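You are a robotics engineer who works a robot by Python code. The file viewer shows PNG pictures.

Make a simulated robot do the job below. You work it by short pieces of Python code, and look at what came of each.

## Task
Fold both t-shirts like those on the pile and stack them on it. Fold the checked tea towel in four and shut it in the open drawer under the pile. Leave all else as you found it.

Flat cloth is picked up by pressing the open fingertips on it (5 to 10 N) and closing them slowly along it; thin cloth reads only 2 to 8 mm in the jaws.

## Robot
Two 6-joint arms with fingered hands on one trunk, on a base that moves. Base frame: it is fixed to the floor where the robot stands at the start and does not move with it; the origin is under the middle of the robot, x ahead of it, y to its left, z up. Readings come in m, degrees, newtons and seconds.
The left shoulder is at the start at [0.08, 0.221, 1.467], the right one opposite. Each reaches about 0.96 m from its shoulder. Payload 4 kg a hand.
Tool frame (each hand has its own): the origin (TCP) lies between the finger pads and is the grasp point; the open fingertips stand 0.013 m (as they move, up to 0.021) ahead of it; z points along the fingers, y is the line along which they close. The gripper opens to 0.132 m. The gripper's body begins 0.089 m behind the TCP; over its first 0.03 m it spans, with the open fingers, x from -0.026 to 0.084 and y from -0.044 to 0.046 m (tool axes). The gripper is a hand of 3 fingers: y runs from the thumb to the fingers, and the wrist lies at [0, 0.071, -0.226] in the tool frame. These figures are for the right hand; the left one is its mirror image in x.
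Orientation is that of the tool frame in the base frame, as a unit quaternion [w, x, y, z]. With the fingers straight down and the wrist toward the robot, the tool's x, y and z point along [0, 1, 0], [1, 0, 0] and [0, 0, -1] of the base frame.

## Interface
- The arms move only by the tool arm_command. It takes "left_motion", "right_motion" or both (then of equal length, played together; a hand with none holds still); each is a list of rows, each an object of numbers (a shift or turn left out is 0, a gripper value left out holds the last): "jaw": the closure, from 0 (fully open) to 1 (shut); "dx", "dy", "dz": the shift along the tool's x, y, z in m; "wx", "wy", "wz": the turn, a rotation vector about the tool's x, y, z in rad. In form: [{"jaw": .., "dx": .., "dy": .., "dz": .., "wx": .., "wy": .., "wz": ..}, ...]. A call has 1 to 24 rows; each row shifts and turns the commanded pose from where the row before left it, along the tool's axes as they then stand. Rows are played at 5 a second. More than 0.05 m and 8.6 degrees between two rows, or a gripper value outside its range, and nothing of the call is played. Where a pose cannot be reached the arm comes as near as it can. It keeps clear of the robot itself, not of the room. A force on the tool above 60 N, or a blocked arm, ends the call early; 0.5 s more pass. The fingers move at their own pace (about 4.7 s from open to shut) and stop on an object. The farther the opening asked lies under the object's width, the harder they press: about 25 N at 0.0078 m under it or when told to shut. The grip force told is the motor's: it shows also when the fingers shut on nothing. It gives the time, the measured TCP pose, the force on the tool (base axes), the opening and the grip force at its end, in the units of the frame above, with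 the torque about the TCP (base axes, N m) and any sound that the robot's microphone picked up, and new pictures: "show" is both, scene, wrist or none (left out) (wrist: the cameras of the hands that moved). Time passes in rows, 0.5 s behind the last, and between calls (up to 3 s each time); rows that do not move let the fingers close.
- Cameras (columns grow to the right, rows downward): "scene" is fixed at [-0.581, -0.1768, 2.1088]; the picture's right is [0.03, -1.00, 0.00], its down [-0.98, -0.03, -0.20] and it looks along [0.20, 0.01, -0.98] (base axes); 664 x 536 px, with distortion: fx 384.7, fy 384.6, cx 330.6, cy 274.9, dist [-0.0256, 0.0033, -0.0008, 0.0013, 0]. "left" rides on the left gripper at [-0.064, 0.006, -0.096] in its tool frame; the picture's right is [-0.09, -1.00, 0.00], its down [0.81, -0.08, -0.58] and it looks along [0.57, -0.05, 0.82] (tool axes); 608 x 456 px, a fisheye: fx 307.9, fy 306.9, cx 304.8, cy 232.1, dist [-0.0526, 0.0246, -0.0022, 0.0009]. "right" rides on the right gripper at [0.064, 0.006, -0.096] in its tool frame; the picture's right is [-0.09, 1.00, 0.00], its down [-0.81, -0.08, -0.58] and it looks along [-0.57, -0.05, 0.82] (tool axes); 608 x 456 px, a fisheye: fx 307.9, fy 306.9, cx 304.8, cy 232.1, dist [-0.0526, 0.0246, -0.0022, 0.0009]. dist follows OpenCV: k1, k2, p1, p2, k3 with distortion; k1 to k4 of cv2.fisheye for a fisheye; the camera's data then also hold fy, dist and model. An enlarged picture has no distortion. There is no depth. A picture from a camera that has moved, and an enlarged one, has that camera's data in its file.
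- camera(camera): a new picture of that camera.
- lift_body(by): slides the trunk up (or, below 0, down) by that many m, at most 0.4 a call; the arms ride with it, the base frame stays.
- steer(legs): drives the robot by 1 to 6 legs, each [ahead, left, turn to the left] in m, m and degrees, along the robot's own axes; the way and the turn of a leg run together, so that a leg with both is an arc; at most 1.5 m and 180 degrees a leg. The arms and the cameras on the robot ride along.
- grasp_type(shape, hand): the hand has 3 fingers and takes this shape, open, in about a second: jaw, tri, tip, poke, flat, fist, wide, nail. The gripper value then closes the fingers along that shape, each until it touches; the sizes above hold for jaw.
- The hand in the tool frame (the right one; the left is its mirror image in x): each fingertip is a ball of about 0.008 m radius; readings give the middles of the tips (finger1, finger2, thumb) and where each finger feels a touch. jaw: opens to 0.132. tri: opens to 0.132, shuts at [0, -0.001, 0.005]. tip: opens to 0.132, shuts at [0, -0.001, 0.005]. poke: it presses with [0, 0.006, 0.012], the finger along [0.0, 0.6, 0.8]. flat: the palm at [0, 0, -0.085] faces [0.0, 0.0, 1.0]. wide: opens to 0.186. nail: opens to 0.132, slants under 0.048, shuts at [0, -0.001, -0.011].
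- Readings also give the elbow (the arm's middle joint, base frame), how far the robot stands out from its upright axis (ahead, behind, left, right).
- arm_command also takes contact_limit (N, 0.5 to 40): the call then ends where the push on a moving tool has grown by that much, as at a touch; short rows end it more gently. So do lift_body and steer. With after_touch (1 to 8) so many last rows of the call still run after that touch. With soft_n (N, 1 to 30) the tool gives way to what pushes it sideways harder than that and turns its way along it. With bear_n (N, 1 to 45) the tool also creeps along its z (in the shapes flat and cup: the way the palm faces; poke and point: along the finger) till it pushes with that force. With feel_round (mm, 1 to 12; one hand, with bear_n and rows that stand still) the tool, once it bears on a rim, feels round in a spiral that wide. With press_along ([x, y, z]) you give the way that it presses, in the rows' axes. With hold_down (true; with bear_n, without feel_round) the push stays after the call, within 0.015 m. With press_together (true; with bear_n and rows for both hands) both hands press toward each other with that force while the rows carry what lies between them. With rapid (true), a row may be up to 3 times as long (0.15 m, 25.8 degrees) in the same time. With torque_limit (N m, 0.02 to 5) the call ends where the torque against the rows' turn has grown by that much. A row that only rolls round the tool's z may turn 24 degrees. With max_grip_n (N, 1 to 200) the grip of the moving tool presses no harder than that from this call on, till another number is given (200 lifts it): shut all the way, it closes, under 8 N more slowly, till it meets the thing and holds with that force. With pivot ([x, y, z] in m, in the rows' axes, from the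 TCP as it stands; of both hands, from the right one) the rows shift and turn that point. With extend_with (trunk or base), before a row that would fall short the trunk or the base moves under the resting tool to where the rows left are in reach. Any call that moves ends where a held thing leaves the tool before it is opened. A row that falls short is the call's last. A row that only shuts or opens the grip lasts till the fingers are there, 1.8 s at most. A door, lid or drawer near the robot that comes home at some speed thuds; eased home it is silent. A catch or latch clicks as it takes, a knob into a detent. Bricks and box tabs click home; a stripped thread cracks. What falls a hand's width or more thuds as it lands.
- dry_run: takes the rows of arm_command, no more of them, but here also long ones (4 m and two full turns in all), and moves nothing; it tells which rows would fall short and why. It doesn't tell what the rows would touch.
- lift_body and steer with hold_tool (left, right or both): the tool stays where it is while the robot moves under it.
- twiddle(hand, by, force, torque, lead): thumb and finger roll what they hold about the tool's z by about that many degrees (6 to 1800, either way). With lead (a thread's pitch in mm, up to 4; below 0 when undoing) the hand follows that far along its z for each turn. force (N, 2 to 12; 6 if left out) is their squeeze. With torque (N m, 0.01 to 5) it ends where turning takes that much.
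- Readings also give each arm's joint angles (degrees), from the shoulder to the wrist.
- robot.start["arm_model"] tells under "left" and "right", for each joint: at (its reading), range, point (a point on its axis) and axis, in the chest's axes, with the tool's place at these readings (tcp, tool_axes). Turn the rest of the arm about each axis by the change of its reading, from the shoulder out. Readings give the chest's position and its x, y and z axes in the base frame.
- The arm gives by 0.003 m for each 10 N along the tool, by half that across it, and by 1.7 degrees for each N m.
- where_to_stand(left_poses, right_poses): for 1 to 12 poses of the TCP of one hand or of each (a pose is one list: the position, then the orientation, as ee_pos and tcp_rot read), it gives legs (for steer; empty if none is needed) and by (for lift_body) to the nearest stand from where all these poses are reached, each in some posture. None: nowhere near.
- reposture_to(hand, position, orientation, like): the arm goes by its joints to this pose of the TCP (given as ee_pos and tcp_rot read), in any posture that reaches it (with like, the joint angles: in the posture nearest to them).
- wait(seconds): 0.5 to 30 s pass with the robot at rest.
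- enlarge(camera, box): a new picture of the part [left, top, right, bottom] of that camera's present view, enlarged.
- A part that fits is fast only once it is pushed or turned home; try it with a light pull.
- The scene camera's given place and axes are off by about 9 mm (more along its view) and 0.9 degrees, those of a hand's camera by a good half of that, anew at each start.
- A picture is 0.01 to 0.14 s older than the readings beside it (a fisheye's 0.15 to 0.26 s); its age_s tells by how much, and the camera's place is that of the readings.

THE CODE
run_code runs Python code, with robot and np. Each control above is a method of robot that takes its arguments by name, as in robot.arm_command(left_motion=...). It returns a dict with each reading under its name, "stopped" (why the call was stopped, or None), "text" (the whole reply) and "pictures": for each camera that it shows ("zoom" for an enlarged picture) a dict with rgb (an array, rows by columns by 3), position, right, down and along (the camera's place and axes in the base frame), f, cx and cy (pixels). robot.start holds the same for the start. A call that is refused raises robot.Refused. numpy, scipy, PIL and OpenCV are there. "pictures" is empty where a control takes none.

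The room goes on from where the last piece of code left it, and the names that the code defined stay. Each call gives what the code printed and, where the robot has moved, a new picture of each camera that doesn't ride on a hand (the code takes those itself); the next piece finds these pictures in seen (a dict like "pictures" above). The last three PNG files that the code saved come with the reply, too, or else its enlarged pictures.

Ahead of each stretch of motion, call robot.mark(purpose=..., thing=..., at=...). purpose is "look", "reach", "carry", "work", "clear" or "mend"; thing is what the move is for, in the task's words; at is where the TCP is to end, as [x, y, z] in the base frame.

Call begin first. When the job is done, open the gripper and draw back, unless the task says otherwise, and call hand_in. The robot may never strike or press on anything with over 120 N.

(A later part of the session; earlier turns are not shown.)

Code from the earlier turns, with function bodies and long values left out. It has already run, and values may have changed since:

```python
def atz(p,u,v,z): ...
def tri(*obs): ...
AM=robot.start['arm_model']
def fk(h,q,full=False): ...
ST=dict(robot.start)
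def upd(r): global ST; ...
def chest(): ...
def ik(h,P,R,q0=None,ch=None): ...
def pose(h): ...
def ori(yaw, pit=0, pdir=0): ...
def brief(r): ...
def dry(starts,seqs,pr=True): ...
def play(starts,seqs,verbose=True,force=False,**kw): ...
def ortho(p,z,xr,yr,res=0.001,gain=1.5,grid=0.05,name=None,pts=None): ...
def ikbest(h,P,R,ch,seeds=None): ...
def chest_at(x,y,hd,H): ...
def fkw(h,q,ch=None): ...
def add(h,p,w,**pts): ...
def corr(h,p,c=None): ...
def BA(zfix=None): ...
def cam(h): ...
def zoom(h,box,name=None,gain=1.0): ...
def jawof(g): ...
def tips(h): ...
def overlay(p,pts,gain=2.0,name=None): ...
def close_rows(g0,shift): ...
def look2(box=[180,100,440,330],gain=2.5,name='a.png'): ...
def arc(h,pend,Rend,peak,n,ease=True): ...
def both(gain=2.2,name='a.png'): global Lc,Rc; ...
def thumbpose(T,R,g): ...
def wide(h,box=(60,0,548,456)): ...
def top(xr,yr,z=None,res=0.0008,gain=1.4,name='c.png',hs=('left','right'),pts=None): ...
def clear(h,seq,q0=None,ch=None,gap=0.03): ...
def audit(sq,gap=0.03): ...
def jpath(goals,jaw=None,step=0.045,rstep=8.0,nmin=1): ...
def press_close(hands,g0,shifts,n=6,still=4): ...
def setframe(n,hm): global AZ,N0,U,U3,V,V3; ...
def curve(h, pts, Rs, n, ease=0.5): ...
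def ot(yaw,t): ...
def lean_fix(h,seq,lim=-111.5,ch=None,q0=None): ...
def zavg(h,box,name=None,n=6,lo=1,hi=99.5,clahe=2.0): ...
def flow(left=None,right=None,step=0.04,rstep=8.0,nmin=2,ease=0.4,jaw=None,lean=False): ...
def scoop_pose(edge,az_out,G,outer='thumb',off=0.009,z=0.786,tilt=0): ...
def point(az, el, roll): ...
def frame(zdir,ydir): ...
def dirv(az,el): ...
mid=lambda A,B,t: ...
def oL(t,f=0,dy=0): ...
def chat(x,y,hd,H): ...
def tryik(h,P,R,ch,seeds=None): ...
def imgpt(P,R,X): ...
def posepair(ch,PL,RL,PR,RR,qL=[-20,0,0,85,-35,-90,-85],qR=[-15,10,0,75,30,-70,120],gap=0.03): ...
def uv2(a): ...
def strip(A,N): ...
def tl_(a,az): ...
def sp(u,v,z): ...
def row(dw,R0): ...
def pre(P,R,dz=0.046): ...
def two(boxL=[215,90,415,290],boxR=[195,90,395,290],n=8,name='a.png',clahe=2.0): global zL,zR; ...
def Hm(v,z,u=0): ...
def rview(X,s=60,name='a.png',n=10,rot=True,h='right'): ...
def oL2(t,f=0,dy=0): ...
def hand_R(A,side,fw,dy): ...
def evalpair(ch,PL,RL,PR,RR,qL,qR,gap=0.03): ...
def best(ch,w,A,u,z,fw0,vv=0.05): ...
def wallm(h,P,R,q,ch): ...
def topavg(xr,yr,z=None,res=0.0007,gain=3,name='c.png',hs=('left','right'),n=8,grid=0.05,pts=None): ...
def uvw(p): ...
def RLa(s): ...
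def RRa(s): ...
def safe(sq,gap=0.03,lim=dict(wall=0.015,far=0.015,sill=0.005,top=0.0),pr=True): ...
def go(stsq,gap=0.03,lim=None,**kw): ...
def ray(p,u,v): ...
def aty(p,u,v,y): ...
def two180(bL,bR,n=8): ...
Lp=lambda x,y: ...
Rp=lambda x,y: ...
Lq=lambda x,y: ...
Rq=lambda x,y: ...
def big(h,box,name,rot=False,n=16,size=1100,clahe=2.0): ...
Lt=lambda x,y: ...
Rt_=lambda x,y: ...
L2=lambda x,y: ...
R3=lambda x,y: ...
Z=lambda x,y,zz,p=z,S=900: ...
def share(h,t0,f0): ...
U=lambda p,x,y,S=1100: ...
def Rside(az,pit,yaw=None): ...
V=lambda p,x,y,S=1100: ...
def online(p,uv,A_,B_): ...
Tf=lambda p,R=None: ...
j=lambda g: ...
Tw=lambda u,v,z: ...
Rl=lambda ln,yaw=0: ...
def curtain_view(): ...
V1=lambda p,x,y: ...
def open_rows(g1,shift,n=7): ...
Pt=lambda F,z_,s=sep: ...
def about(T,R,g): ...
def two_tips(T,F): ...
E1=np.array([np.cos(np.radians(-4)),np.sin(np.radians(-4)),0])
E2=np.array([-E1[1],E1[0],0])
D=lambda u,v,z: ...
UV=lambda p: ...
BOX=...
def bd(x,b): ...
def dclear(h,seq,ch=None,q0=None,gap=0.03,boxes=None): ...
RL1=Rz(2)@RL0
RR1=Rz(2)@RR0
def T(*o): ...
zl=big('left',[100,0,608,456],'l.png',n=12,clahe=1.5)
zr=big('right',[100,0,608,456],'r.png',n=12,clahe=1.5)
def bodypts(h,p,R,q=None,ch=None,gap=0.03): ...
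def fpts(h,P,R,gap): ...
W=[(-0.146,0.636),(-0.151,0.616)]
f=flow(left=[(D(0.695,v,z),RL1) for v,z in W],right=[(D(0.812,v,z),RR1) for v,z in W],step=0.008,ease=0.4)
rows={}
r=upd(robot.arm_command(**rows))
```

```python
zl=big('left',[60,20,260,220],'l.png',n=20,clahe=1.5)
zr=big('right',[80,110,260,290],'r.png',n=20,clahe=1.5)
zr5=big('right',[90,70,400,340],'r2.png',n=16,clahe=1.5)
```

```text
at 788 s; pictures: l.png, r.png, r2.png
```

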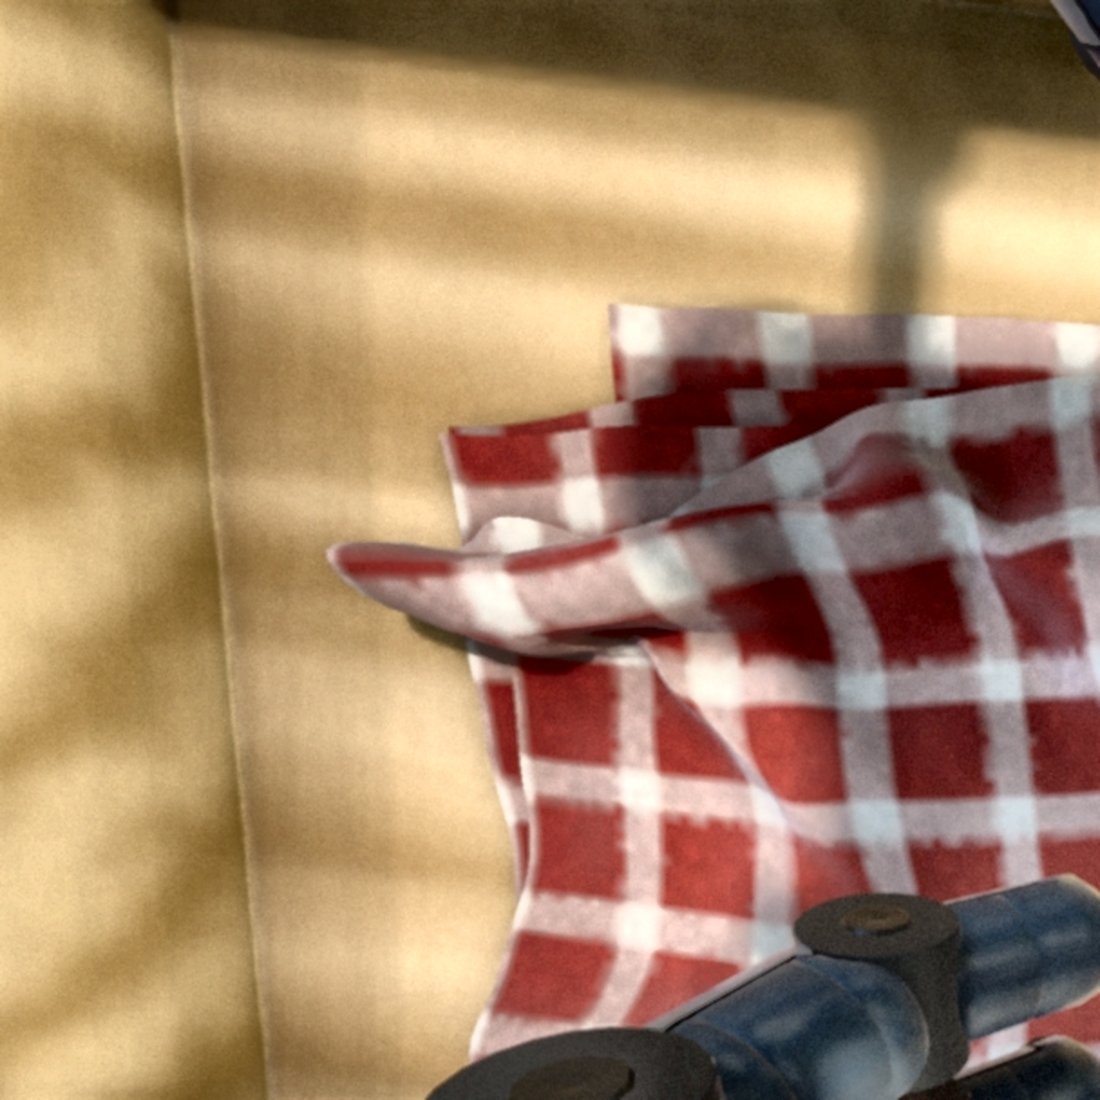

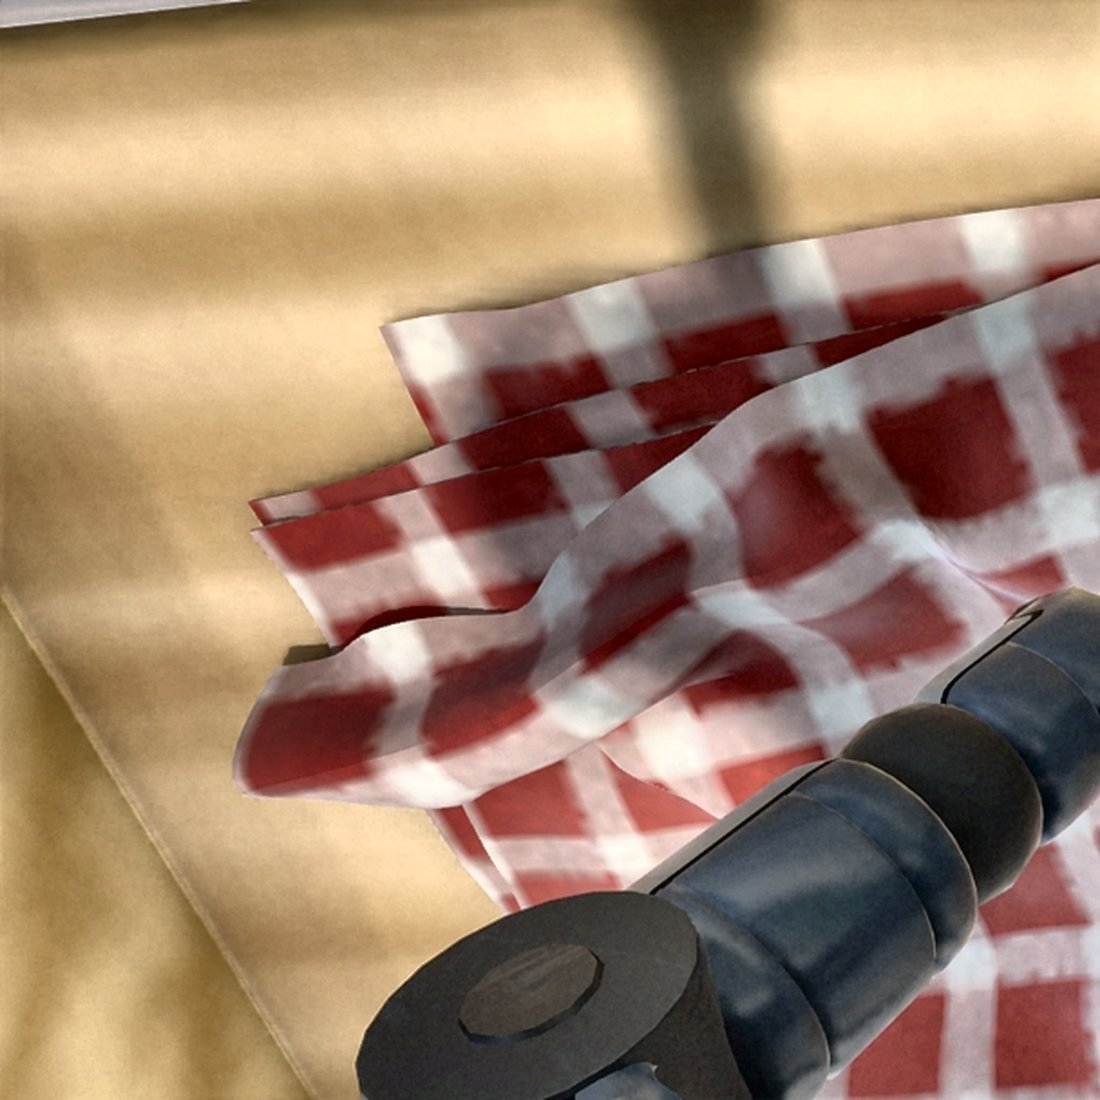

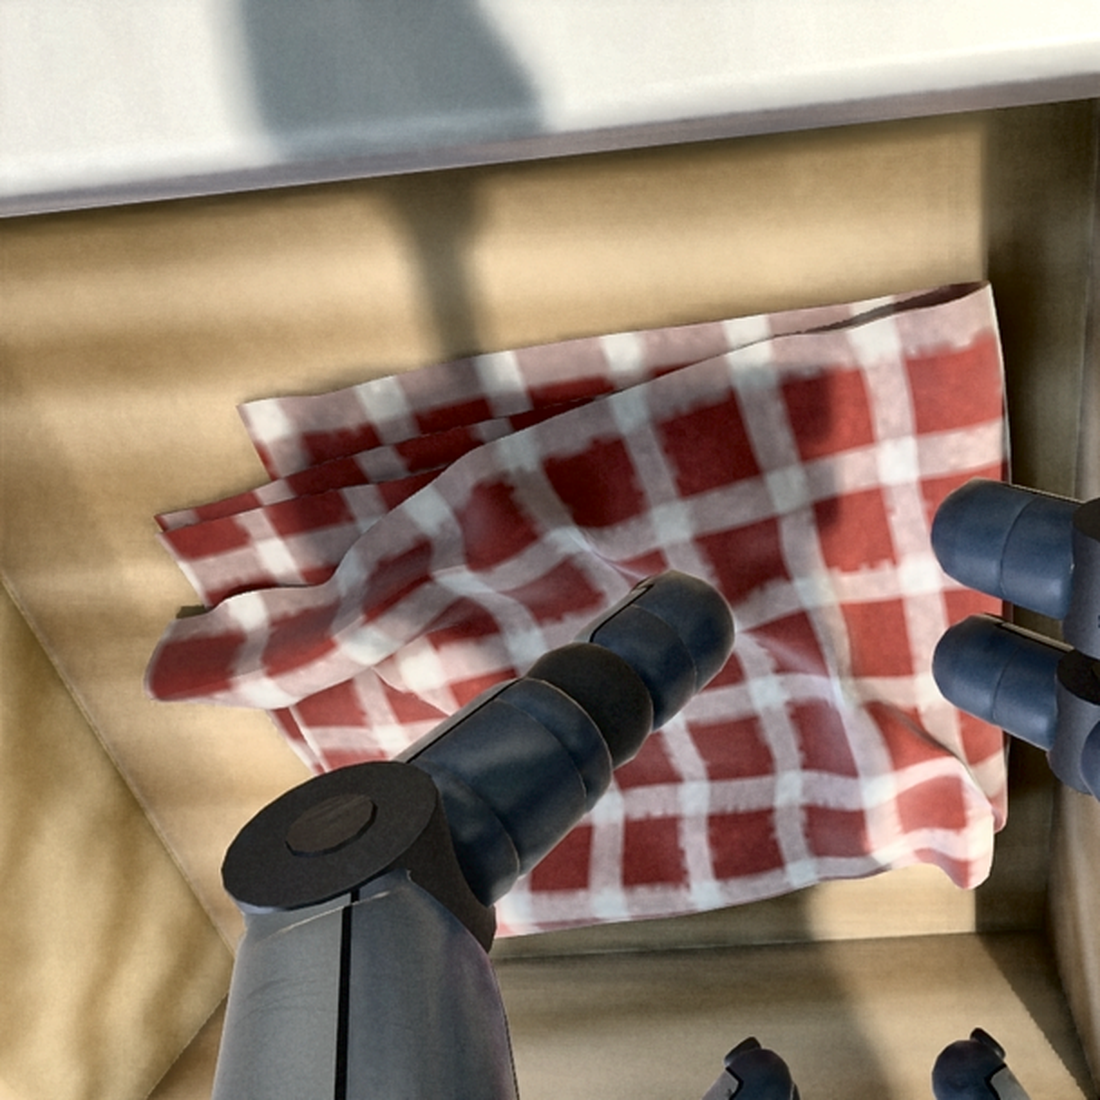

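```python
for nm,a,b in [('c1',(610,303),(380,327)),('c2',(448,428),(248,500)),('c3',(440,437),(250,532)),('ridge tip',(328,555),(233,775)),('ridge x1',(495,600),(425,780)),('ridge x2',(660,565),(585,705)),('x3',(815,535),(735,608)),('x4',(960,535),(905,540)),('edge x',(515,530),(398,645)),('edge x2',(795,470),(680,490)),('flat x',(715,680),(665,730)),('hem',(520,660),(465,805))]:
    X,e=tri(V(zl,*a),V(zr,*b));print(nm,UV(X),e)
print('top corner',UV(atz(*V(zr,285,665),0.572)),UV(atz(*V(zr,285,665),0.58)))
for nm,pt,z in[('far crease',(990,283),0.578),('near crease',(975,888),0.585),('near crease low',(1003,828),0.57),('near edge',(500,935),0.575)]: print(nm,UV(atz(*V(zr5,*pt),z)))
```

```text
c1 [0.8374 0.0092 0.5704] [0.0005, 0.0005]
c2 [0.8093 0.0495 0.5675] [0.0006, 0.0006]
c3 [0.8049 0.047  0.573 ] [0.0004, 0.0004]
ridge tip [0.769  0.0483 0.5995] [0.0005, 0.0005]
ridge x1 [0.7644 0.0157 0.598 ] [0.0006, 0.0006]
ridge x2 [ 0.7757 -0.017   0.5955] [0.0004, 0.0004]
x3 [ 0.7882 -0.045   0.587 ] [0.0, 0.0]
x4 [ 0.795  -0.0741  0.5782] [0.0003, 0.0003]
edge x [0.784  0.0233 0.5816] [0.001, 0.001]
edge x2 [ 0.8061 -0.0347  0.5741] [0.0005, 0.0005]
flat x [ 0.7589 -0.016   0.5738] [0.0004, 0.0004]
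hem [0.7547 0.0166 0.5908] [0.0006, 0.0006]
top corner [0.7782 0.0536 0.572 ] [0.7814 0.0462 0.58  ]
far crease [ 0.8501 -0.1914  0.578 ]
near crease [ 0.6603 -0.1888  0.585 ]
near crease low [ 0.6734 -0.201   0.57  ]
near edge [ 0.6398 -0.0103  0.575 ]
at 788 s; pictures: none, as the robot has not moved
```

```python
BOX['handle']=([0.558,-0.135,0.62],[0.61,0.025,0.636])
RLs=ori(-4);print(RLs.round(3))
RRp=lambda l:ori(-94,l,-4)
print(RRp(55).round(3),RR1.round(3))
ch=chest()
q=ST['left_joint angles']
for P,A in[(D(0.72,-0.06,0.70),ori(45,14,-4)),(D(0.755,0.018,0.64),RLs),(D(0.75,0.018,0.587),RLs),(D(0.775,0.018,0.587),RLs)]:
    q,e=ik('left',P,A,q);print(UV(P),q.round(),round(e,4),dclear('left',[[P,A,0]],q0=q,gap=0.07)[0])
for l in(45,55,65):
  q=ST['right_joint angles'];print('lean',l)
  for P,A in[(D(0.76,-0.19,0.74),RRp(15)),(D(0.65,-0.19,0.75),RRp(l*0.7)),(D(0.565,-0.08,0.70),RRp(l)),(D(0.59,-0.055,0.65),RRp(l)),(D(0.73,-0.055,0.65),RRp(l)),(D(0.865,-0.055,0.65),RRp(l))]:
    q,e=ik('right',P,A,q);print(UV(P),q.round(),round(e,4),dclear('right',[[P,A,0]],q0=q,gap=0.0)[0])
print(AM['right']['range'])
```

```text
[[ 0.07   0.998  0.   ]
 [ 0.998 -0.07   0.   ]
 [ 0.     0.    -1.   ]]
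[[ 0.572 -0.07   0.817]
 [-0.04  -0.998 -0.057]
 [ 0.819 -0.    -0.574]] [[ 0.992 -0.067  0.104]
 [-0.067 -0.998  0.   ]
 [ 0.104 -0.007 -0.995]]
[ 0.72 -0.06  0.7 ] [-21.  16.   0.  80.  32. -97.  70.] 0.0 {'front': 0.059}
[0.755 0.018 0.64 ] [ -15.   44.    0.   22.   10. -105.   14.] 0.0 {'front': 0.058, 'chest': 0.048}
[0.75  0.018 0.587] [-15.  45.   0.  12.  10. -92.  12.] 0.0173 {'wallL': 0.057, 'front': 0.053, 'floor': 0.007}
[0.775 0.018 0.587] [-14.  46.   0.  12.   9. -90.  12.] 0.0302 {'wallL': 0.057, 'floor': 0.007, 'chest': 0.045, 'pile': 0.059}
lean 45
[ 0.76 -0.19  0.74] [ -2.  10.   0.  93.  40. -87.  90.] 0.0 {'cart': 0.056}
[ 0.65 -0.19  0.75] [ -3. -16.   0. 118.  41. -73.  79.] 0.0 {}
[ 0.565 -0.08   0.7  ] [-40. -28.   0. 112.  17. -28. 102.] 0.0 {'front': 0.031, 'handle': 0.043}
[ 0.59  -0.055  0.65 ] [-41. -21.   0.  99.  20. -22.  99.] 0.0 {'front': -0.008, 'handle': -0.007}
[ 0.73  -0.055  0.65 ] [-26.  -4.   0.  84.  41. -32.  73.] 0.0 {'front': 0.033}
[ 0.865 -0.055  0.65 ] [-19.  18.   0.  57.  53. -33.  56.] 0.0 {'chest': 0.001}
lean 55
[ 0.76 -0.19  0.74] [ -2.  10.   0.  93.  40. -87.  90.] 0.0 {'cart': 0.056}
[ 0.65 -0.19  0.75] [ -3. -20.   0. 118.  43. -65.  72.] 0.0 {'front': 0.06}
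[ 0.565 -0.08   0.7  ] [-46. -30.   0. 108.  -0. -14. 114.] 0.0 {'front': 0.031, 'handle': 0.042}
[ 0.59  -0.055  0.65 ] [-46. -22.   0.  94.   1.  -8. 114.] 0.0 {'front': -0.008, 'handle': -0.008}
[ 0.73  -0.055  0.65 ] [-28.  -5.   0.  80.  55. -20.  53.] 0.0 {'front': 0.019, 'handle': 0.054}
[ 0.865 -0.055  0.65 ] [-20.  16.   0.  54.  71. -25.  33.] 0.0 {'chest': 0.004}
lean 65
[ 0.76 -0.19  0.74] [ -2.  10.   0.  93.  40. -87.  90.] 0.0 {'cart': 0.056}
[ 0.65 -0.19  0.75] [ -4. -23.   0. 117.  47. -57.  63.] 0.0 {'front': 0.059}
[ 0.565 -0.08   0.7  ] [-51. -30.   0. 101.  96.   8.  13.] 0.0 {'front': 0.03, 'handle': 0.042}
[ 0.59  -0.055  0.65 ] [-50. -21.   0.  87.  52.   8.  57.] 0.0 {'front': -0.008, 'handle': -0.008}
[ 0.73  -0.055  0.65 ] [-29.  -6.   0.  74.  99. -13.   3.] 0.0 {'front': 0.006, 'handle': 0.037}
[ 0.865 -0.055  0.65 ] [-20.  16.   0.  47. 106. -22.  -8.] 0.0 {'front': 0.031, 'chest': 0.004}
[[-107.0, 107.0], [-66.0, 124.0], [0.0, 0.0], [2.0, 147.0], [-164.0, 164.0], [-115.0, 115.0], [-172.0, 172.0]]
at 788 s; pictures: none, as the robot has not moved
```

```python
c,C=chest()
for H in(1.283,1.24,1.22,1.20):
    ch=(np.array([c[0],c[1],H]),C);print('H',H)
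    q=np.array([-15,40,0,40,10,-100,14.])
    for P,A in[(D(0.755,0.018,0.64),ori(-4,8,-4)),(D(0.76,0.018,0.61),RLs),(D(0.745,0.018,0.585),RLs),(D(0.775,0.018,0.585),RLs)]:
        q,e=ik('left',P,A,q,ch);print('  L',UV(P),q.round(),round(e,4))
    q=np.array([-20,10,0,80,20,-50,0.])
    for P,A in[(D(0.755,0.018,0.64),ori(-184)),(D(0.745,0.018,0.585),ori(-184)),(D(0.775,0.018,0.585),ori(-184))]:
        q,e=ik('right',P,A,q,ch);print('  R',UV(P),q.round(),round(e,4))
    q=np.array([-40,-28,0,112,17,-28,102.])
    for P,A in[(D(0.565,-0.08,0.70),RRp(45)),(D(0.585,-0.055,0.655),RRp(45)),(D(0.865,-0.055,0.652),RRp(50))]:
        q,e=ik('right',P,A,q,ch);print('  push',UV(P),q.round(),round(e,4))
```

```text
H 1.283
  L [0.755 0.018 0.64 ] [ -16.   31.    0.   47.    9. -109.   16.] 0.0
  L [0.76  0.018 0.61 ] [-15.  47.   0.  12.   9. -95.  12.] 0.0127
  L [0.745 0.018 0.585] [-15.  44.   0.  12.  10. -92.  12.] 0.0156
  L [0.775 0.018 0.585] [-14.  45.   0.  12.   9. -90.  12.] 0.0311
  R [0.755 0.018 0.64 ] [ -35.   23.    0.   58.  -28.  -50. -133.] 0.0
  R [0.745 0.018 0.585] [ -35.   26.    0.   44.  -34.  -41. -124.] 0.0
  R [0.775 0.018 0.585] [ -33.   34.    0.   31.  -38.  -35. -121.] 0.0
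  push [ 0.565 -0.08   0.7  ] [-40. -28.   0. 112.  17. -28. 102.] 0.0
  push [ 0.585 -0.055  0.655] [-42. -22.   0. 100.  18. -22. 102.] 0.0
  push [ 0.865 -0.055  0.652] [-19.  16.   0.  57.  59. -29.  47.] 0.0
H 1.24
  L [0.755 0.018 0.64 ] [ -16.   29.    0.   56.    9. -115.   18.] 0.0102
  L [0.76  0.018 0.61 ] [ -15.   43.    0.   27.   10. -109.   15.] 0.0
  L [0.745 0.018 0.585] [ -15.   42.    0.   24.   10. -104.   14.] 0.0
  L [0.775 0.018 0.585] [-14.  49.   0.  12.   9. -97.  12.] 0.0133
  R [0.755 0.018 0.64 ] [ -35.   22.    0.   68.  -26.  -58. -138.] 0.0
  R [0.745 0.018 0.585] [ -35.   22.    0.   58.  -29.  -49. -132.] 0.0
  R [0.775 0.018 0.585] [ -33.   28.    0.   49.  -30.  -46. -132.] 0.0
  push [ 0.565 -0.08   0.7  ] [-40. -29.   0. 120.  14. -34. 106.] 0.0
  push [ 0.585 -0.055  0.655] [-42. -23.   0. 109.  14. -29. 106.] 0.0
  push [ 0.865 -0.055  0.652] [-19.  14.   0.  68.  48. -34.  61.] 0.0
H 1.22
  L [0.755 0.018 0.64 ] [ -16.   29.    0.   59.    9. -115.   19.] 0.0251
  L [0.76  0.018 0.61 ] [ -15.   39.    0.   37.   10. -115.   16.] 0.0004
  L [0.745 0.018 0.585] [ -15.   37.    0.   36.   10. -112.   16.] 0.0
  L [0.775 0.018 0.585] [ -14.   50.    0.   12.    9. -100.   13.] 0.0056
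  R [0.755 0.018 0.64 ] [ -35.   21.    0.   72.  -25.  -61. -140.] 0.0
  R [0.745 0.018 0.585] [ -35.   21.    0.   63.  -28.  -53. -134.] 0.0
  R [0.775 0.018 0.585] [ -33.   26.    0.   55.  -28.  -50. -134.] 0.0
  push [ 0.565 -0.08   0.7  ] [-40. -30.   0. 123.  13. -38. 107.] 0.0
  push [ 0.585 -0.055  0.655] [-42. -24.   0. 112.  13. -32. 108.] 0.0
  push [ 0.865 -0.055  0.652] [-19.  13.   0.  73.  44. -37.  65.] 0.0
H 1.2
  L [0.755 0.018 0.64 ] [ -16.   27.    0.   64.   10. -115.   20.] 0.0393
  L [0.76  0.018 0.61 ] [ -15.   43.    0.   31.   10. -115.   16.] 0.013
  L [0.745 0.018 0.585] [ -15.   38.    0.   38.   11. -115.   16.] 0.0064
  L [0.775 0.018 0.585] [ -14.   47.    0.   22.   10. -107.   14.] 0.0
  R [0.755 0.018 0.64 ] [ -35.   21.    0.   75.  -24.  -64. -141.] 0.0
  R [0.745 0.018 0.585] [ -35.   21.    0.   67.  -27.  -56. -136.] 0.0
  R [0.775 0.018 0.585] [ -33.   25.    0.   60.  -26.  -53. -137.] 0.0
  push [ 0.565 -0.08   0.7  ] [-40. -30.   0. 127.  12. -41. 108.] 0.0
  push [ 0.585 -0.055  0.655] [-42. -24.   0. 116.  12. -35. 109.] 0.0
  push [ 0.865 -0.055  0.652] [-19.  12.   0.  77.  41. -39.  69.] 0.0
at 788 s; pictures: none, as the robot has not moved
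```

```python
for H in(1.25,1.24,1.23):
    ch=(np.array([c[0],c[1],H]),C);print('H',H)
    q=np.array([-15,40,0,40,10,-100,14.])
    for P,A in[(D(0.752,0.018,0.65),ori(-4,11,-4)),(D(0.748,0.018,0.622),ori(-4,3,-4)),(D(0.745,0.018,0.612),RLs),(D(0.7375,0.018,0.594),RLs),(D(0.762,0.018,0.590),RLs)]:
        q,e=ik('left',P,A,q,ch);print('  L',UV(P),q.round(),round(e,4),dclear('left',[[P,A,0]],ch,q,gap=0.10)[0])
print(ST['left_fingertips'],ST['right_fingertips'])
fl=flow(left=[(D(0.71,-0.10,0.705),ori(70,21,-4)),(D(0.735,-0.02,0.71),ori(25,15,-4)),(D(0.752,0.018,0.695),ori(-4,12,-4))],
        right=[(D(0.80,-0.185,0.75),RRp(12)),(D(0.70,-0.215,0.80),RRp(28)),(D(0.60,-0.17,0.775),RRp(40)),(D(0.565,-0.11,0.755),RRp(45))],step=0.03,rstep=7,ease=0.4,jaw={'left':0.058,'right':0.0})
print(dclear('left',fl[1]['left'],gap=0.06),dclear('right',fl[1]['right']));print(safe(fl[1],0.05,{}),dry(*fl))
```

```text
H 1.25
  L [0.752 0.018 0.65 ] [ -16.   26.    0.   63.    9. -115.   18.] 0.0069 {'front': 0.041, 'floor': 0.059, 'chest': 0.052}
  L [0.748 0.018 0.622] [ -15.   34.    0.   44.   10. -114.   16.] 0.0 {'wallL': 0.058, 'front': 0.041, 'floor': 0.039, 'chest': 0.05, 'handle': 0.059}
  L [0.745 0.018 0.612] [ -15.   38.    0.   34.   10. -111.   15.] 0.0 {'wallL': 0.057, 'front': 0.04, 'floor': 0.032, 'chest': 0.053, 'handle': 0.056}
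  L [0.7375 0.018  0.594 ] [ -15.   39.    0.   30.   10. -107.   15.] 0.0 {'wallL': 0.057, 'front': 0.032, 'floor': 0.014, 'handle': 0.046}
  L [0.762 0.018 0.59 ] [-15.  48.   0.  12.   9. -97.  13.] 0.0085 {'wallL': 0.057, 'front': 0.057, 'floor': 0.01, 'chest': 0.05}
H 1.24
  L [0.752 0.018 0.65 ] [ -16.   25.    0.   64.    9. -115.   19.] 0.014 {'front': 0.041, 'floor': 0.059, 'chest': 0.052}
  L [0.748 0.018 0.622] [ -15.   34.    0.   46.   10. -115.   17.] 0.0035 {'wallL': 0.058, 'front': 0.041, 'floor': 0.039, 'chest': 0.05, 'handle': 0.059}
  L [0.745 0.018 0.612] [ -15.   37.    0.   39.   11. -114.   16.] 0.0 {'wallL': 0.057, 'front': 0.04, 'floor': 0.032, 'chest': 0.053, 'handle': 0.056}
  L [0.7375 0.018  0.594 ] [ -15.   37.    0.   35.   10. -111.   15.] 0.0 {'wallL': 0.057, 'front': 0.032, 'floor': 0.014, 'handle': 0.046}
  L [0.762 0.018 0.59 ] [-14.  48.   0.  12.   9. -99.  13.] 0.0045 {'wallL': 0.057, 'front': 0.057, 'floor': 0.01, 'chest': 0.05}
H 1.23
  L [0.752 0.018 0.65 ] [ -16.   24.    0.   67.    9. -115.   19.] 0.0209 {'front': 0.041, 'floor': 0.059, 'chest': 0.052}
  L [0.748 0.018 0.622] [ -15.   35.    0.   45.   10. -115.   17.] 0.0112 {'wallL': 0.058, 'front': 0.041, 'floor': 0.039, 'chest': 0.05, 'handle': 0.059}
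  L [0.745 0.018 0.612] [ -15.   37.    0.   39.   11. -115.   16.] 0.0043 {'wallL': 0.057, 'front': 0.04, 'floor': 0.032, 'chest': 0.053, 'handle': 0.056}
  L [0.7375 0.018  0.594 ] [ -15.   35.    0.   40.   11. -113.   16.] 0.0 {'wallL': 0.057, 'front': 0.032, 'floor': 0.014, 'handle': 0.046}
  L [0.762 0.018 0.59 ] [ -14.   49.    0.   12.    9. -100.   13.] 0.0006 {'wallL': 0.057, 'front': 0.057, 'floor': 0.01, 'chest': 0.05}
[[-0.012, 0.0236, 0.0057], [0.0123, 0.0233, 0.0046], [-0.0006, -0.0239, 0.0042]] [[0.0122, 0.0231, 0.0047], [-0.011, 0.024, 0.0044], [0.0003, -0.0241, 0.0035]]
({'wallR': 0.039, 'front': 0.053}, 0.0134, array([ -16.,   24.,    0.,   66.,    8., -115.,   19.])) ({'wallR': 0.044, 'chest': 0.042, 'cart': 0.046}, 0.0, array([-33., -32.,   0., 123.,  24., -38.,  94.]))
left 17 {'wall': 0.745, 'far': 0.378, 'sill': 0.636, 'top': 0.115, 'ik': 0.013} [ -16.   24.    0.   66.    8. -115.   19.]
right 17 {'wall': 0.988, 'far': 0.318, 'sill': 0.337, 'top': 9.0, 'ik': 0.0} [-33. -32.   0. 123.  24. -38.  94.]
between 0.0
left hand would fall short: row 15, 16, 17 (row 15: joint 5 at its end (1 is at the shoulder); short by 0.006 m and 4.0 degrees; the last pose is in reach with the trunk moved by 0.05 m; with extend_with the robot looks for a place from which the rows are in reach)
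left fingertips at the last pose, as now bent (base frame): [[0.774, -0.048, 0.694], [0.776, -0.024, 0.694], [0.729, -0.033, 0.685]]
right fingertips at the last pose, as now bent (base frame): [[0.566, -0.172, 0.759], [0.55, -0.17, 0.742], [0.561, -0.124, 0.752]]
False False
at 788 s; pictures: scene
```

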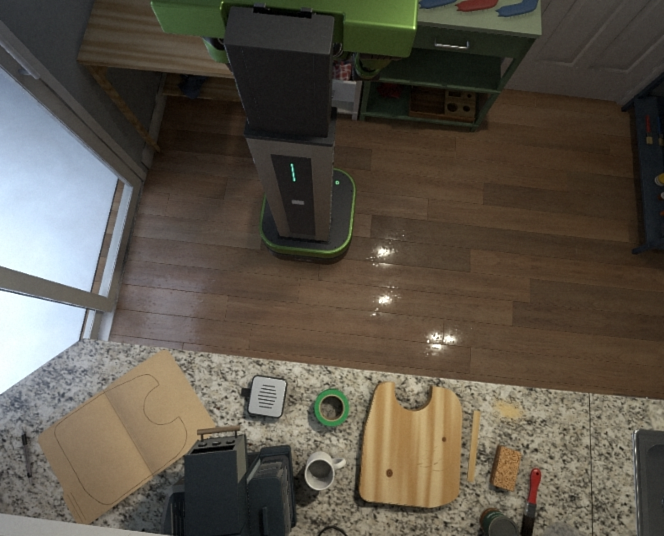

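```python
c,C=chest();ch=(c+0.05*E1,C)
q=np.array([-15,40,0,40,10,-100,14.])
for P,A in[(D(0.75,0.018,0.665),ori(-4,9,-4)),(D(0.748,0.018,0.63),ori(-4,2,-4)),(D(0.745,0.018,0.615),RLs),(D(0.7375,0.018,0.594),RLs),(D(0.762,0.018,0.590),RLs),(D(0.77,0.018,0.590),RLs)]:
    q,e=ik('left',P,A,q,ch);print('  L',UV(P),q.round(),round(e,4),dclear('left',[[P,A,0]],ch,q,gap=0.10)[0])
q=np.array([-40,-28,0,112,17,-28,102.])
for P,A in[(D(0.60,-0.19,0.77),RRp(35)),(D(0.565,-0.10,0.70),RRp(40)),(D(0.582,-0.055,0.655),RRp(40)),(D(0.865,-0.055,0.652),RRp(50))]:
    q,e=ik('right',P,A,q,ch);print('  push',UV(P),q.round(),round(e,4))
fl=flow(left=[(D(0.695,-0.09,0.695),ori(80,22,-4)),(D(0.70,-0.01,0.70),ori(40,15,-4)),(D(0.70,0.018,0.675),ori(-4,11,-4))],
        right=[(D(0.80,-0.195,0.745),RRp(10)),(D(0.70,-0.235,0.785),RRp(20)),(D(0.60,-0.22,0.78),RRp(30)),(D(0.55,-0.19,0.765),RRp(35))],step=0.03,rstep=7.5,ease=0.4,jaw={'left':0.058,'right':0.0})
print(dclear('left',fl[1]['left'],gap=0.06),dclear('right',fl[1]['right']));print(safe(fl[1],0.05,{}),dry(*fl))
```

```text
L [0.75  0.018 0.665] [ -18.   17.    0.   71.   10. -115.   20.] 0.0154 {'front': 0.044, 'chest': 0.054}
  L [0.748 0.018 0.63 ] [ -17.   25.    0.   54.   11. -115.   18.] 0.0022 {'wallL': 0.059, 'front': 0.042, 'floor': 0.048, 'chest': 0.048}
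  L [0.745 0.018 0.615] [ -16.   28.    0.   47.   11. -113.   17.] 0.0 {'wallL': 0.057, 'front': 0.04, 'floor': 0.035, 'chest': 0.052, 'handle': 0.057}
  L [0.7375 0.018  0.594 ] [ -17.   28.    0.   42.   11. -109.   17.] 0.0 {'wallL': 0.057, 'front': 0.032, 'floor': 0.014, 'handle': 0.046}
  L [0.762 0.018 0.59 ] [ -16.   37.    0.   25.   10. -101.   14.] 0.0 {'wallL': 0.057, 'front': 0.057, 'floor': 0.01, 'chest': 0.05}
  L [0.77  0.018 0.59 ] [-16.  44.   0.  12.  10. -95.  13.] 0.0009 {'wallL': 0.057, 'floor': 0.01, 'chest': 0.044}
  push [ 0.6  -0.19  0.77] [ -5. -35.   0. 131.  42. -65.  75.] 0.0
  push [ 0.565 -0.1    0.7  ] [-43. -35.   0. 118.  15. -30. 109.] 0.0
  push [ 0.582 -0.055  0.655] [-50. -26.   0. 105.   6. -25. 120.] 0.0
  push [ 0.865 -0.055  0.652] [-21.   8.   0.  68.  53. -29.  55.] 0.0
({'wallR': 0.041, 'front': 0.016, 'handle': 0.05}, 0.0171, array([ -18.,   15.,    0.,   76.,   10., -115.,   21.])) ({'wallR': 0.041, 'chest': 0.042, 'cart': 0.036}, 0.0, array([ -5., -35.,   0., 130.,  42., -65.,  74.]))
left 19 {'wall': 0.73, 'far': 0.426, 'sill': 0.688, 'top': 0.11, 'ik': 0.017} [ -18.   15.    0.   76.   10. -115.   21.]
right 19 {'wall': 1.034, 'far': 0.317, 'sill': 0.335, 'top': 9.0, 'ik': 0.0} [ -5. -35.   0. 130.  42. -65.  74.]
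between 0.034
left hand would fall short: row 16, 17 (row 16: joint 5 at its end (1 is at the shoulder); short by 0.004 m and 5.0 degrees; the last pose is in reach with the trunk moved by 0.05 m; with extend_with the robot looks for a place from which the rows are in reach)
left fingertips at the last pose, as now bent (base frame): [[0.723, -0.044, 0.674], [0.724, -0.02, 0.674], [0.677, -0.029, 0.666]]
right fingertips at the last pose, as now bent (base frame): [[0.546, -0.25, 0.767], [0.527, -0.249, 0.753], [0.539, -0.203, 0.761]]
False False
at 788 s; pictures: scene
```

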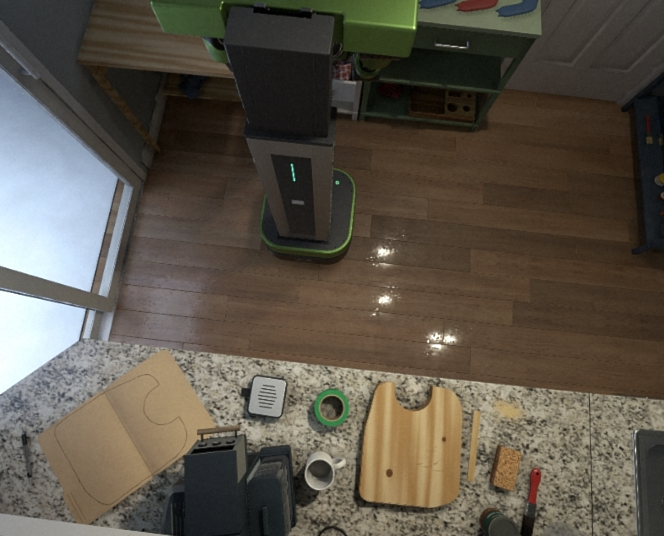

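```python
fl=flow(left=[(D(0.695,-0.09,0.695),ori(80,24,-4)),(D(0.70,-0.01,0.70),ori(40,23,-4)),(D(0.705,0.018,0.688),ori(-4,23,-4))],
        right=[(D(0.80,-0.195,0.745),RRp(10)),(D(0.70,-0.235,0.785),RRp(20)),(D(0.60,-0.22,0.78),RRp(30)),(D(0.55,-0.19,0.765),RRp(35))],step=0.03,rstep=7.5,ease=0.4,jaw={'left':0.056,'right':0.008})
print(dclear('left',fl[1]['left'],gap=0.06),dclear('right',fl[1]['right']));print(safe(fl[1],0.05,{}),dry(*fl))
robot.mark(purpose='reach',thing='pleat in the tea towel',at=D(0.745,0.018,0.61).round(3).tolist())
r=go(fl,gap=0.05,lim={})
r=upd(robot.steer(legs=[[0.06,0,0]]));brief(r);print(chest()[0],UV(pose('left')[0]),UV(pose('right')[0]),ST['left_fingertips'])
both(2.0,'a.png')
```

```text
({'wallR': 0.041, 'front': 0.019, 'handle': 0.056}, 0.0, array([ -19.,   10.,    0.,   87.,    6., -113.,   21.])) ({'wallR': 0.041, 'chest': 0.042, 'cart': 0.036}, 0.0, array([ -5., -35.,   0., 130.,  42., -65.,  74.]))
left 19 {'wall': 0.725, 'far': 0.45, 'sill': 9.0, 'top': 0.106, 'ik': 0.0} [ -19.   10.    0.   87.    6. -113.   21.]
right 19 {'wall': 1.034, 'far': 0.317, 'sill': 0.335, 'top': 9.0, 'ik': 0.0} [ -5. -35.   0. 130.  42. -65.  74.]
between 0.034
True True
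left 19 {'wall': 0.725, 'far': 0.45, 'sill': 9.0, 'top': 0.106, 'ik': 0.0} [ -19.   10.    0.   87.    6. -113.   21.]
right 19 {'wall': 1.034, 'far': 0.317, 'sill': 0.335, 'top': 9.0, 'ik': 0.0} [ -5. -35.   0. 130.  42. -65.  74.]
between 0.034
t=793.2 stopped=None
 left p=[0.7045, -0.0313, 0.688] F=[-1.6, -0.1, -0.1] gap=0.0555 gf=0.2 q=[-19.3, 10.1, 0.0, 86.8, 6.2, -112.9, 21.0]
 right p=[0.5351, -0.2266, 0.7645] F=[-1.4, -3.3, -0.5] gap=0.0077 gf=0.1 q=[-5.8, -35.0, 0.0, 130.5, 41.5, -63.7, 74.6]
t=795.0 stopped=None
 left p=[0.7638, -0.0355, 0.6875] F=[-1.5, 0.0, -0.3] gap=0.0555 gf=0.0 q=[-19.3, 10.1, 0.0, 86.7, 6.2, -112.8, 20.9]
 right p=[0.5948, -0.2301, 0.7641] F=[-1.7, -3.1, -0.5] gap=0.0077 gf=0.0 q=[-6.0, -34.9, 0.0, 130.4, 41.4, -63.5, 74.8]
[ 0.2357 -0.0706  1.283 ] [0.7644 0.0179 0.6875] [ 0.6094 -0.188   0.7641] [[-0.0122, 0.0363, 0.0052], [0.0113, 0.0361, 0.005], [0.0002, -0.0362, 0.0035]]
at 795 s; pictures: scene, a.png
```

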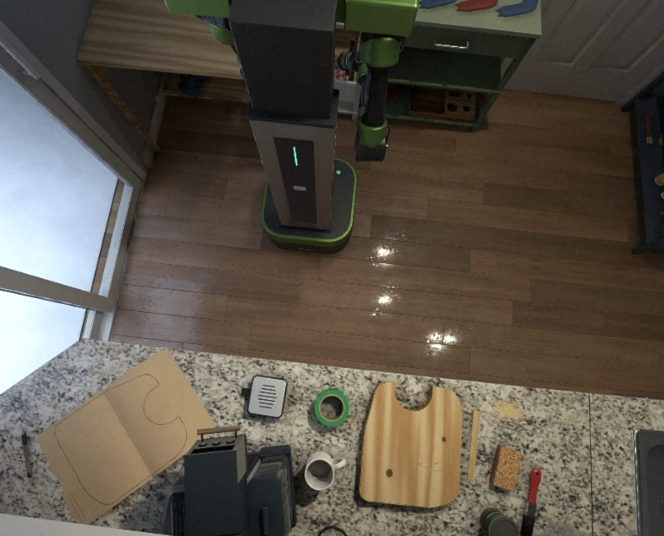

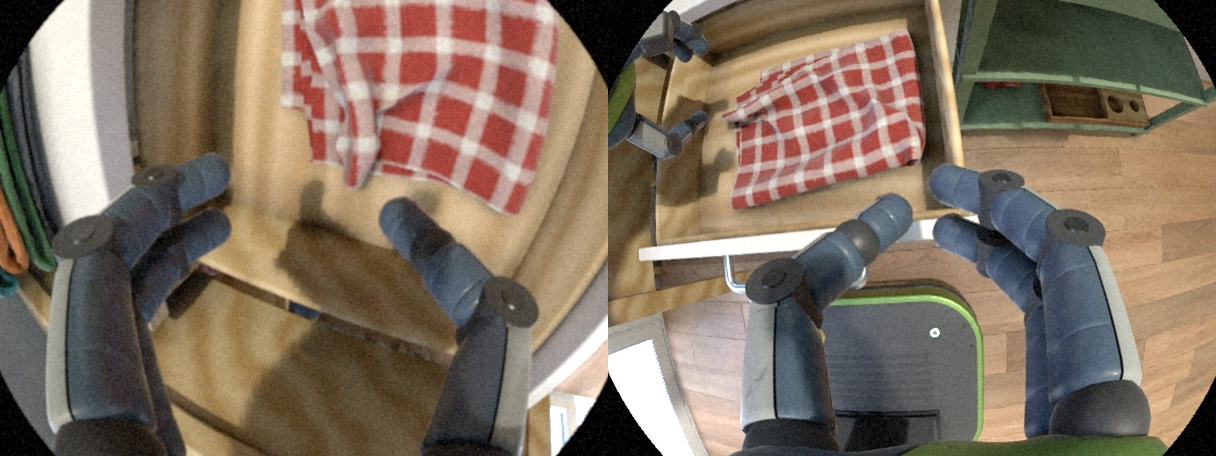

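```python
zl=big('left',[270,30,450,210],'l.png',n=20,clahe=1.5)
zr=big('right',[100,50,220,170],'r.png',n=20,clahe=1.5)
zr5=big('right',[100,10,330,240],'r2.png',n=16,clahe=1.5)
print(UV(np.array(zl['position'])),UV(np.array(zr['position'])))
```

```text
[ 0.7334 -0.0433  0.7765] [ 0.6046 -0.1924  0.8858]
at 795 s; pictures: l.png, r.png, r2.png
```

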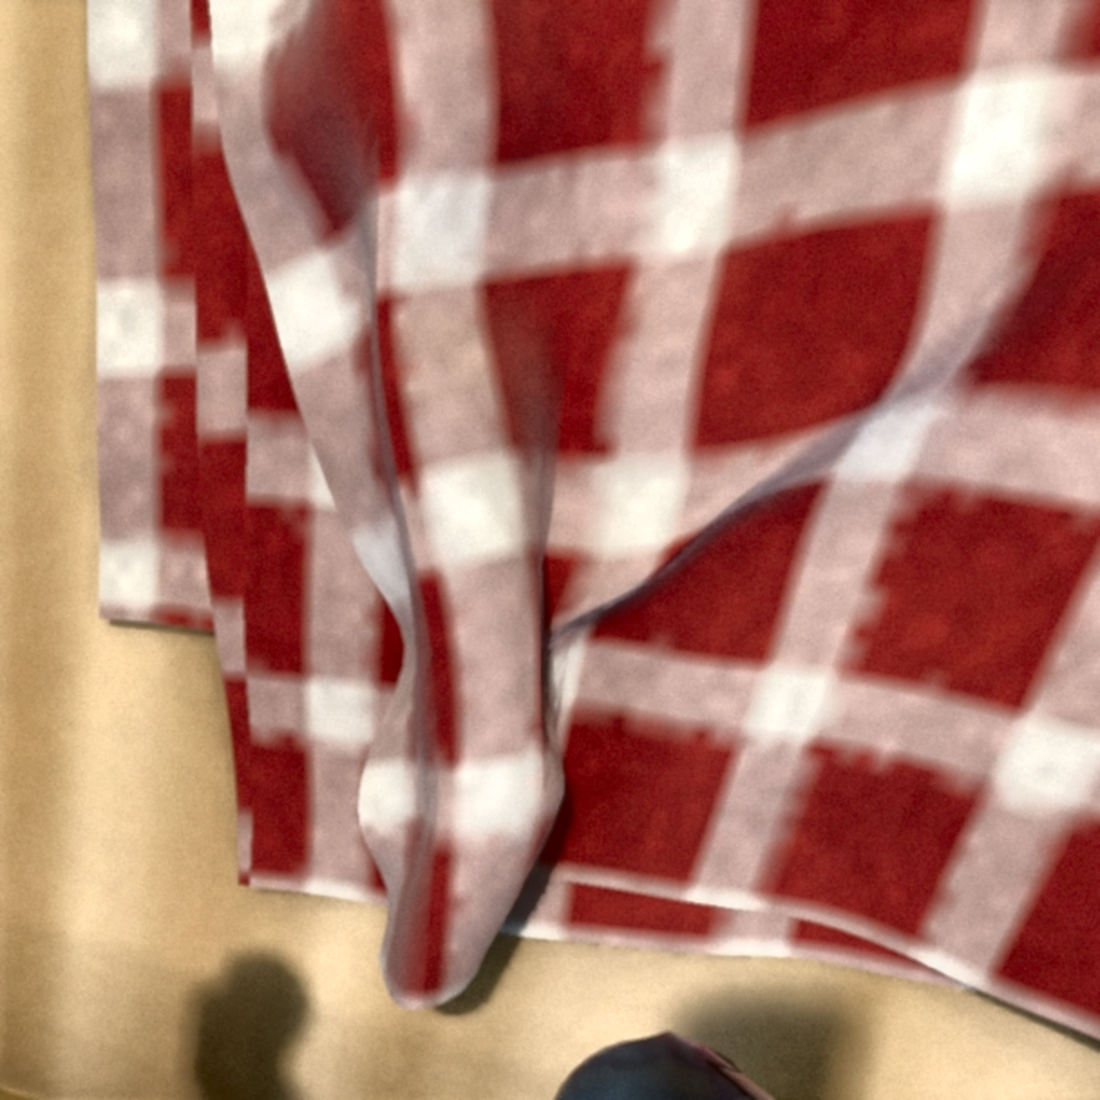

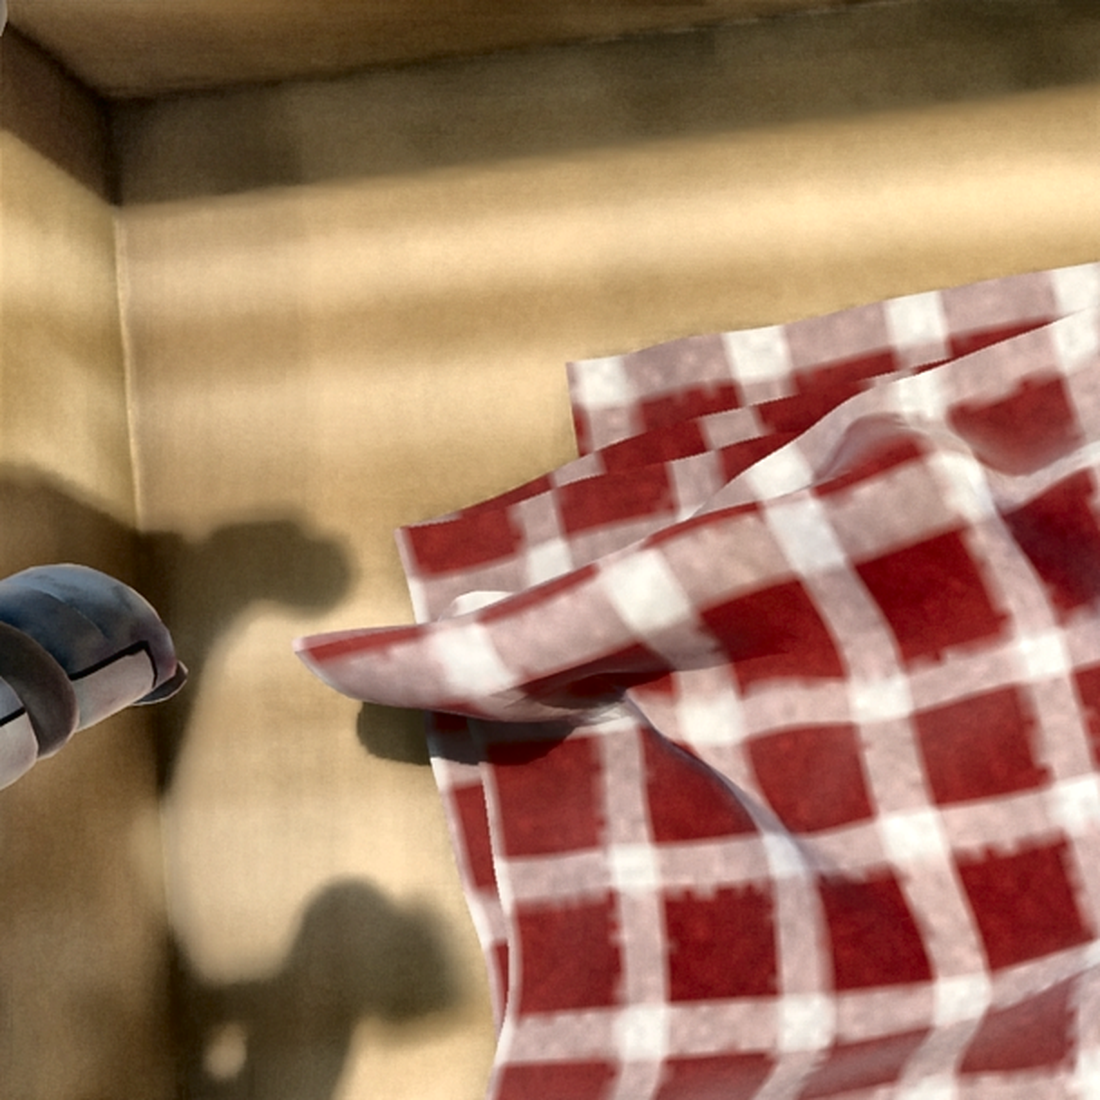

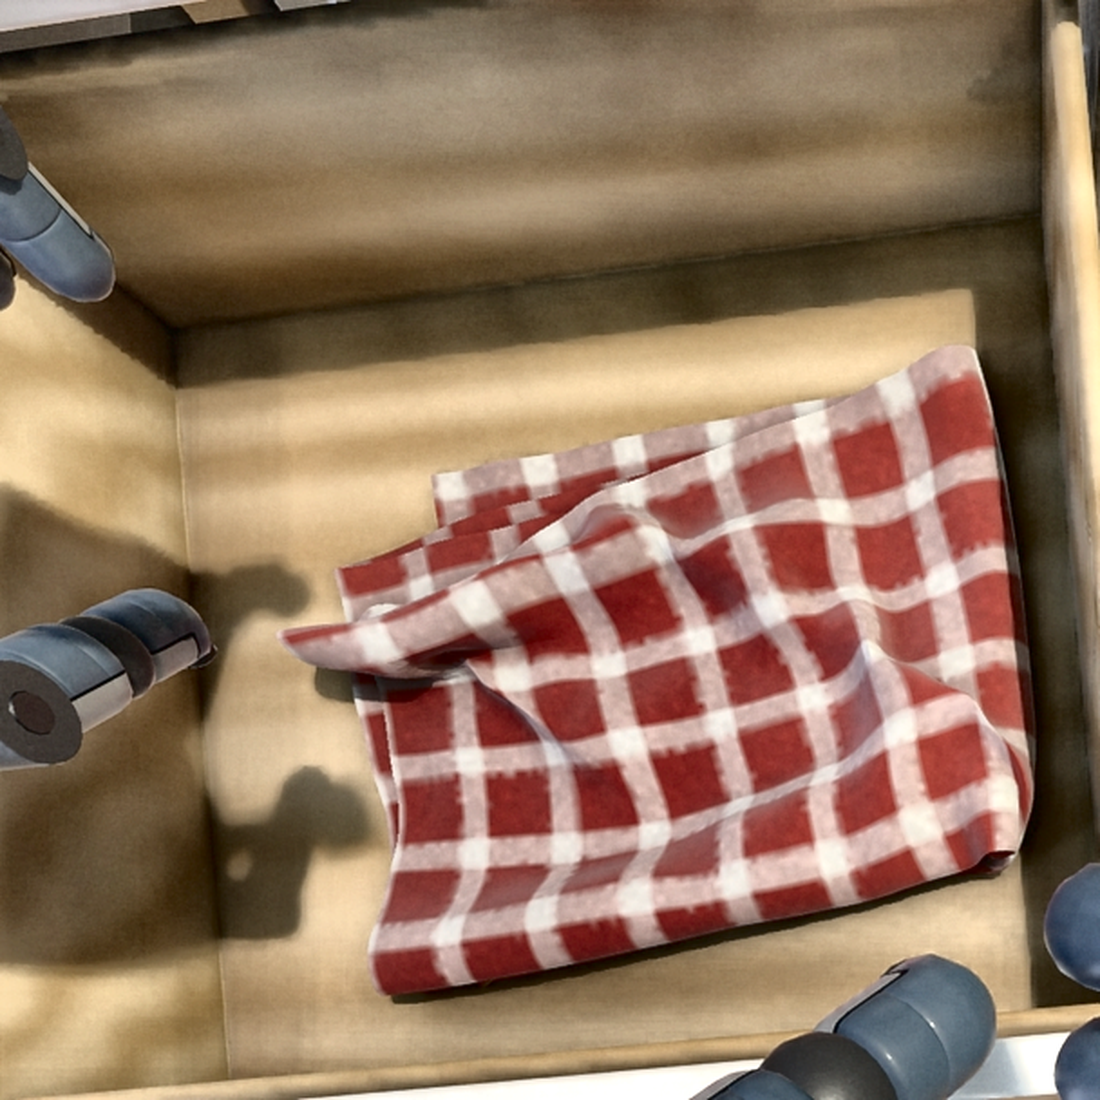

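```python
for nm,a,b in [('x1',(495,795),(470,660)),('x2',(470,510),(645,595)),('x3',(440,225),(810,535)),('tip',(415,1003),(298,642)),('edge x',(360,795),(475,592)),('c2',(240,884),(397,528)),('c1',(100,615),(567,363)),('flat x',(790,705),(635,875)),('flat x2',(640,505),(710,718)),('edge x2',(315,310),(780,478)),('3rd x',(340,708),(548,562))]:
    X,e=tri(V(zl,*a),V(zr,*b));print(nm,UV(X),e)
for pt,z in[((360,795),0.58),((405,640),0.576),((355,540),0.576),((385,960),0.585),((420,790),0.598),((560,790),0.592),((400,500),0.597)]: print(pt,UV(atz(*V(zl,*pt),z)))
```

```text
x1 [0.7624 0.0127 0.5984] [0.0004, 0.0004]
x2 [ 0.7735 -0.0191  0.5942] [0.0006, 0.0006]
x3 [ 0.7855 -0.0473  0.5862] [0.0001, 0.0001]
tip [0.7668 0.0426 0.6022] [0.0, 0.0]
edge x [0.7849 0.0224 0.5817] [0.0005, 0.0005]
c2 [0.8063 0.0457 0.5704] [0.0005, 0.0005]
c1 [0.8348 0.0069 0.5715] [0.0002, 0.0002]
flat x [0.7301 0.0005 0.5723] [0.0006, 0.0006]
flat x2 [ 0.7557 -0.0214  0.5801] [0.0, 0.0]
edge x2 [ 0.8035 -0.0372  0.576 ] [0.0001, 0.0001]
3rd x [0.7924 0.0119 0.5753] [0.0002, 0.0002]
(360, 795) [0.7857 0.0227 0.58  ]
(405, 640) [0.7839 0.0007 0.576 ]
(355, 540) [ 0.7935 -0.011   0.576 ]
(385, 960) [0.7762 0.0454 0.585 ]
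(420, 790) [0.7728 0.0141 0.598 ]
(560, 790) [0.7553 0.0119 0.592 ]
(400, 500) [ 0.7822 -0.0197  0.597 ]
at 795 s; pictures: none, as the robot has not moved
```

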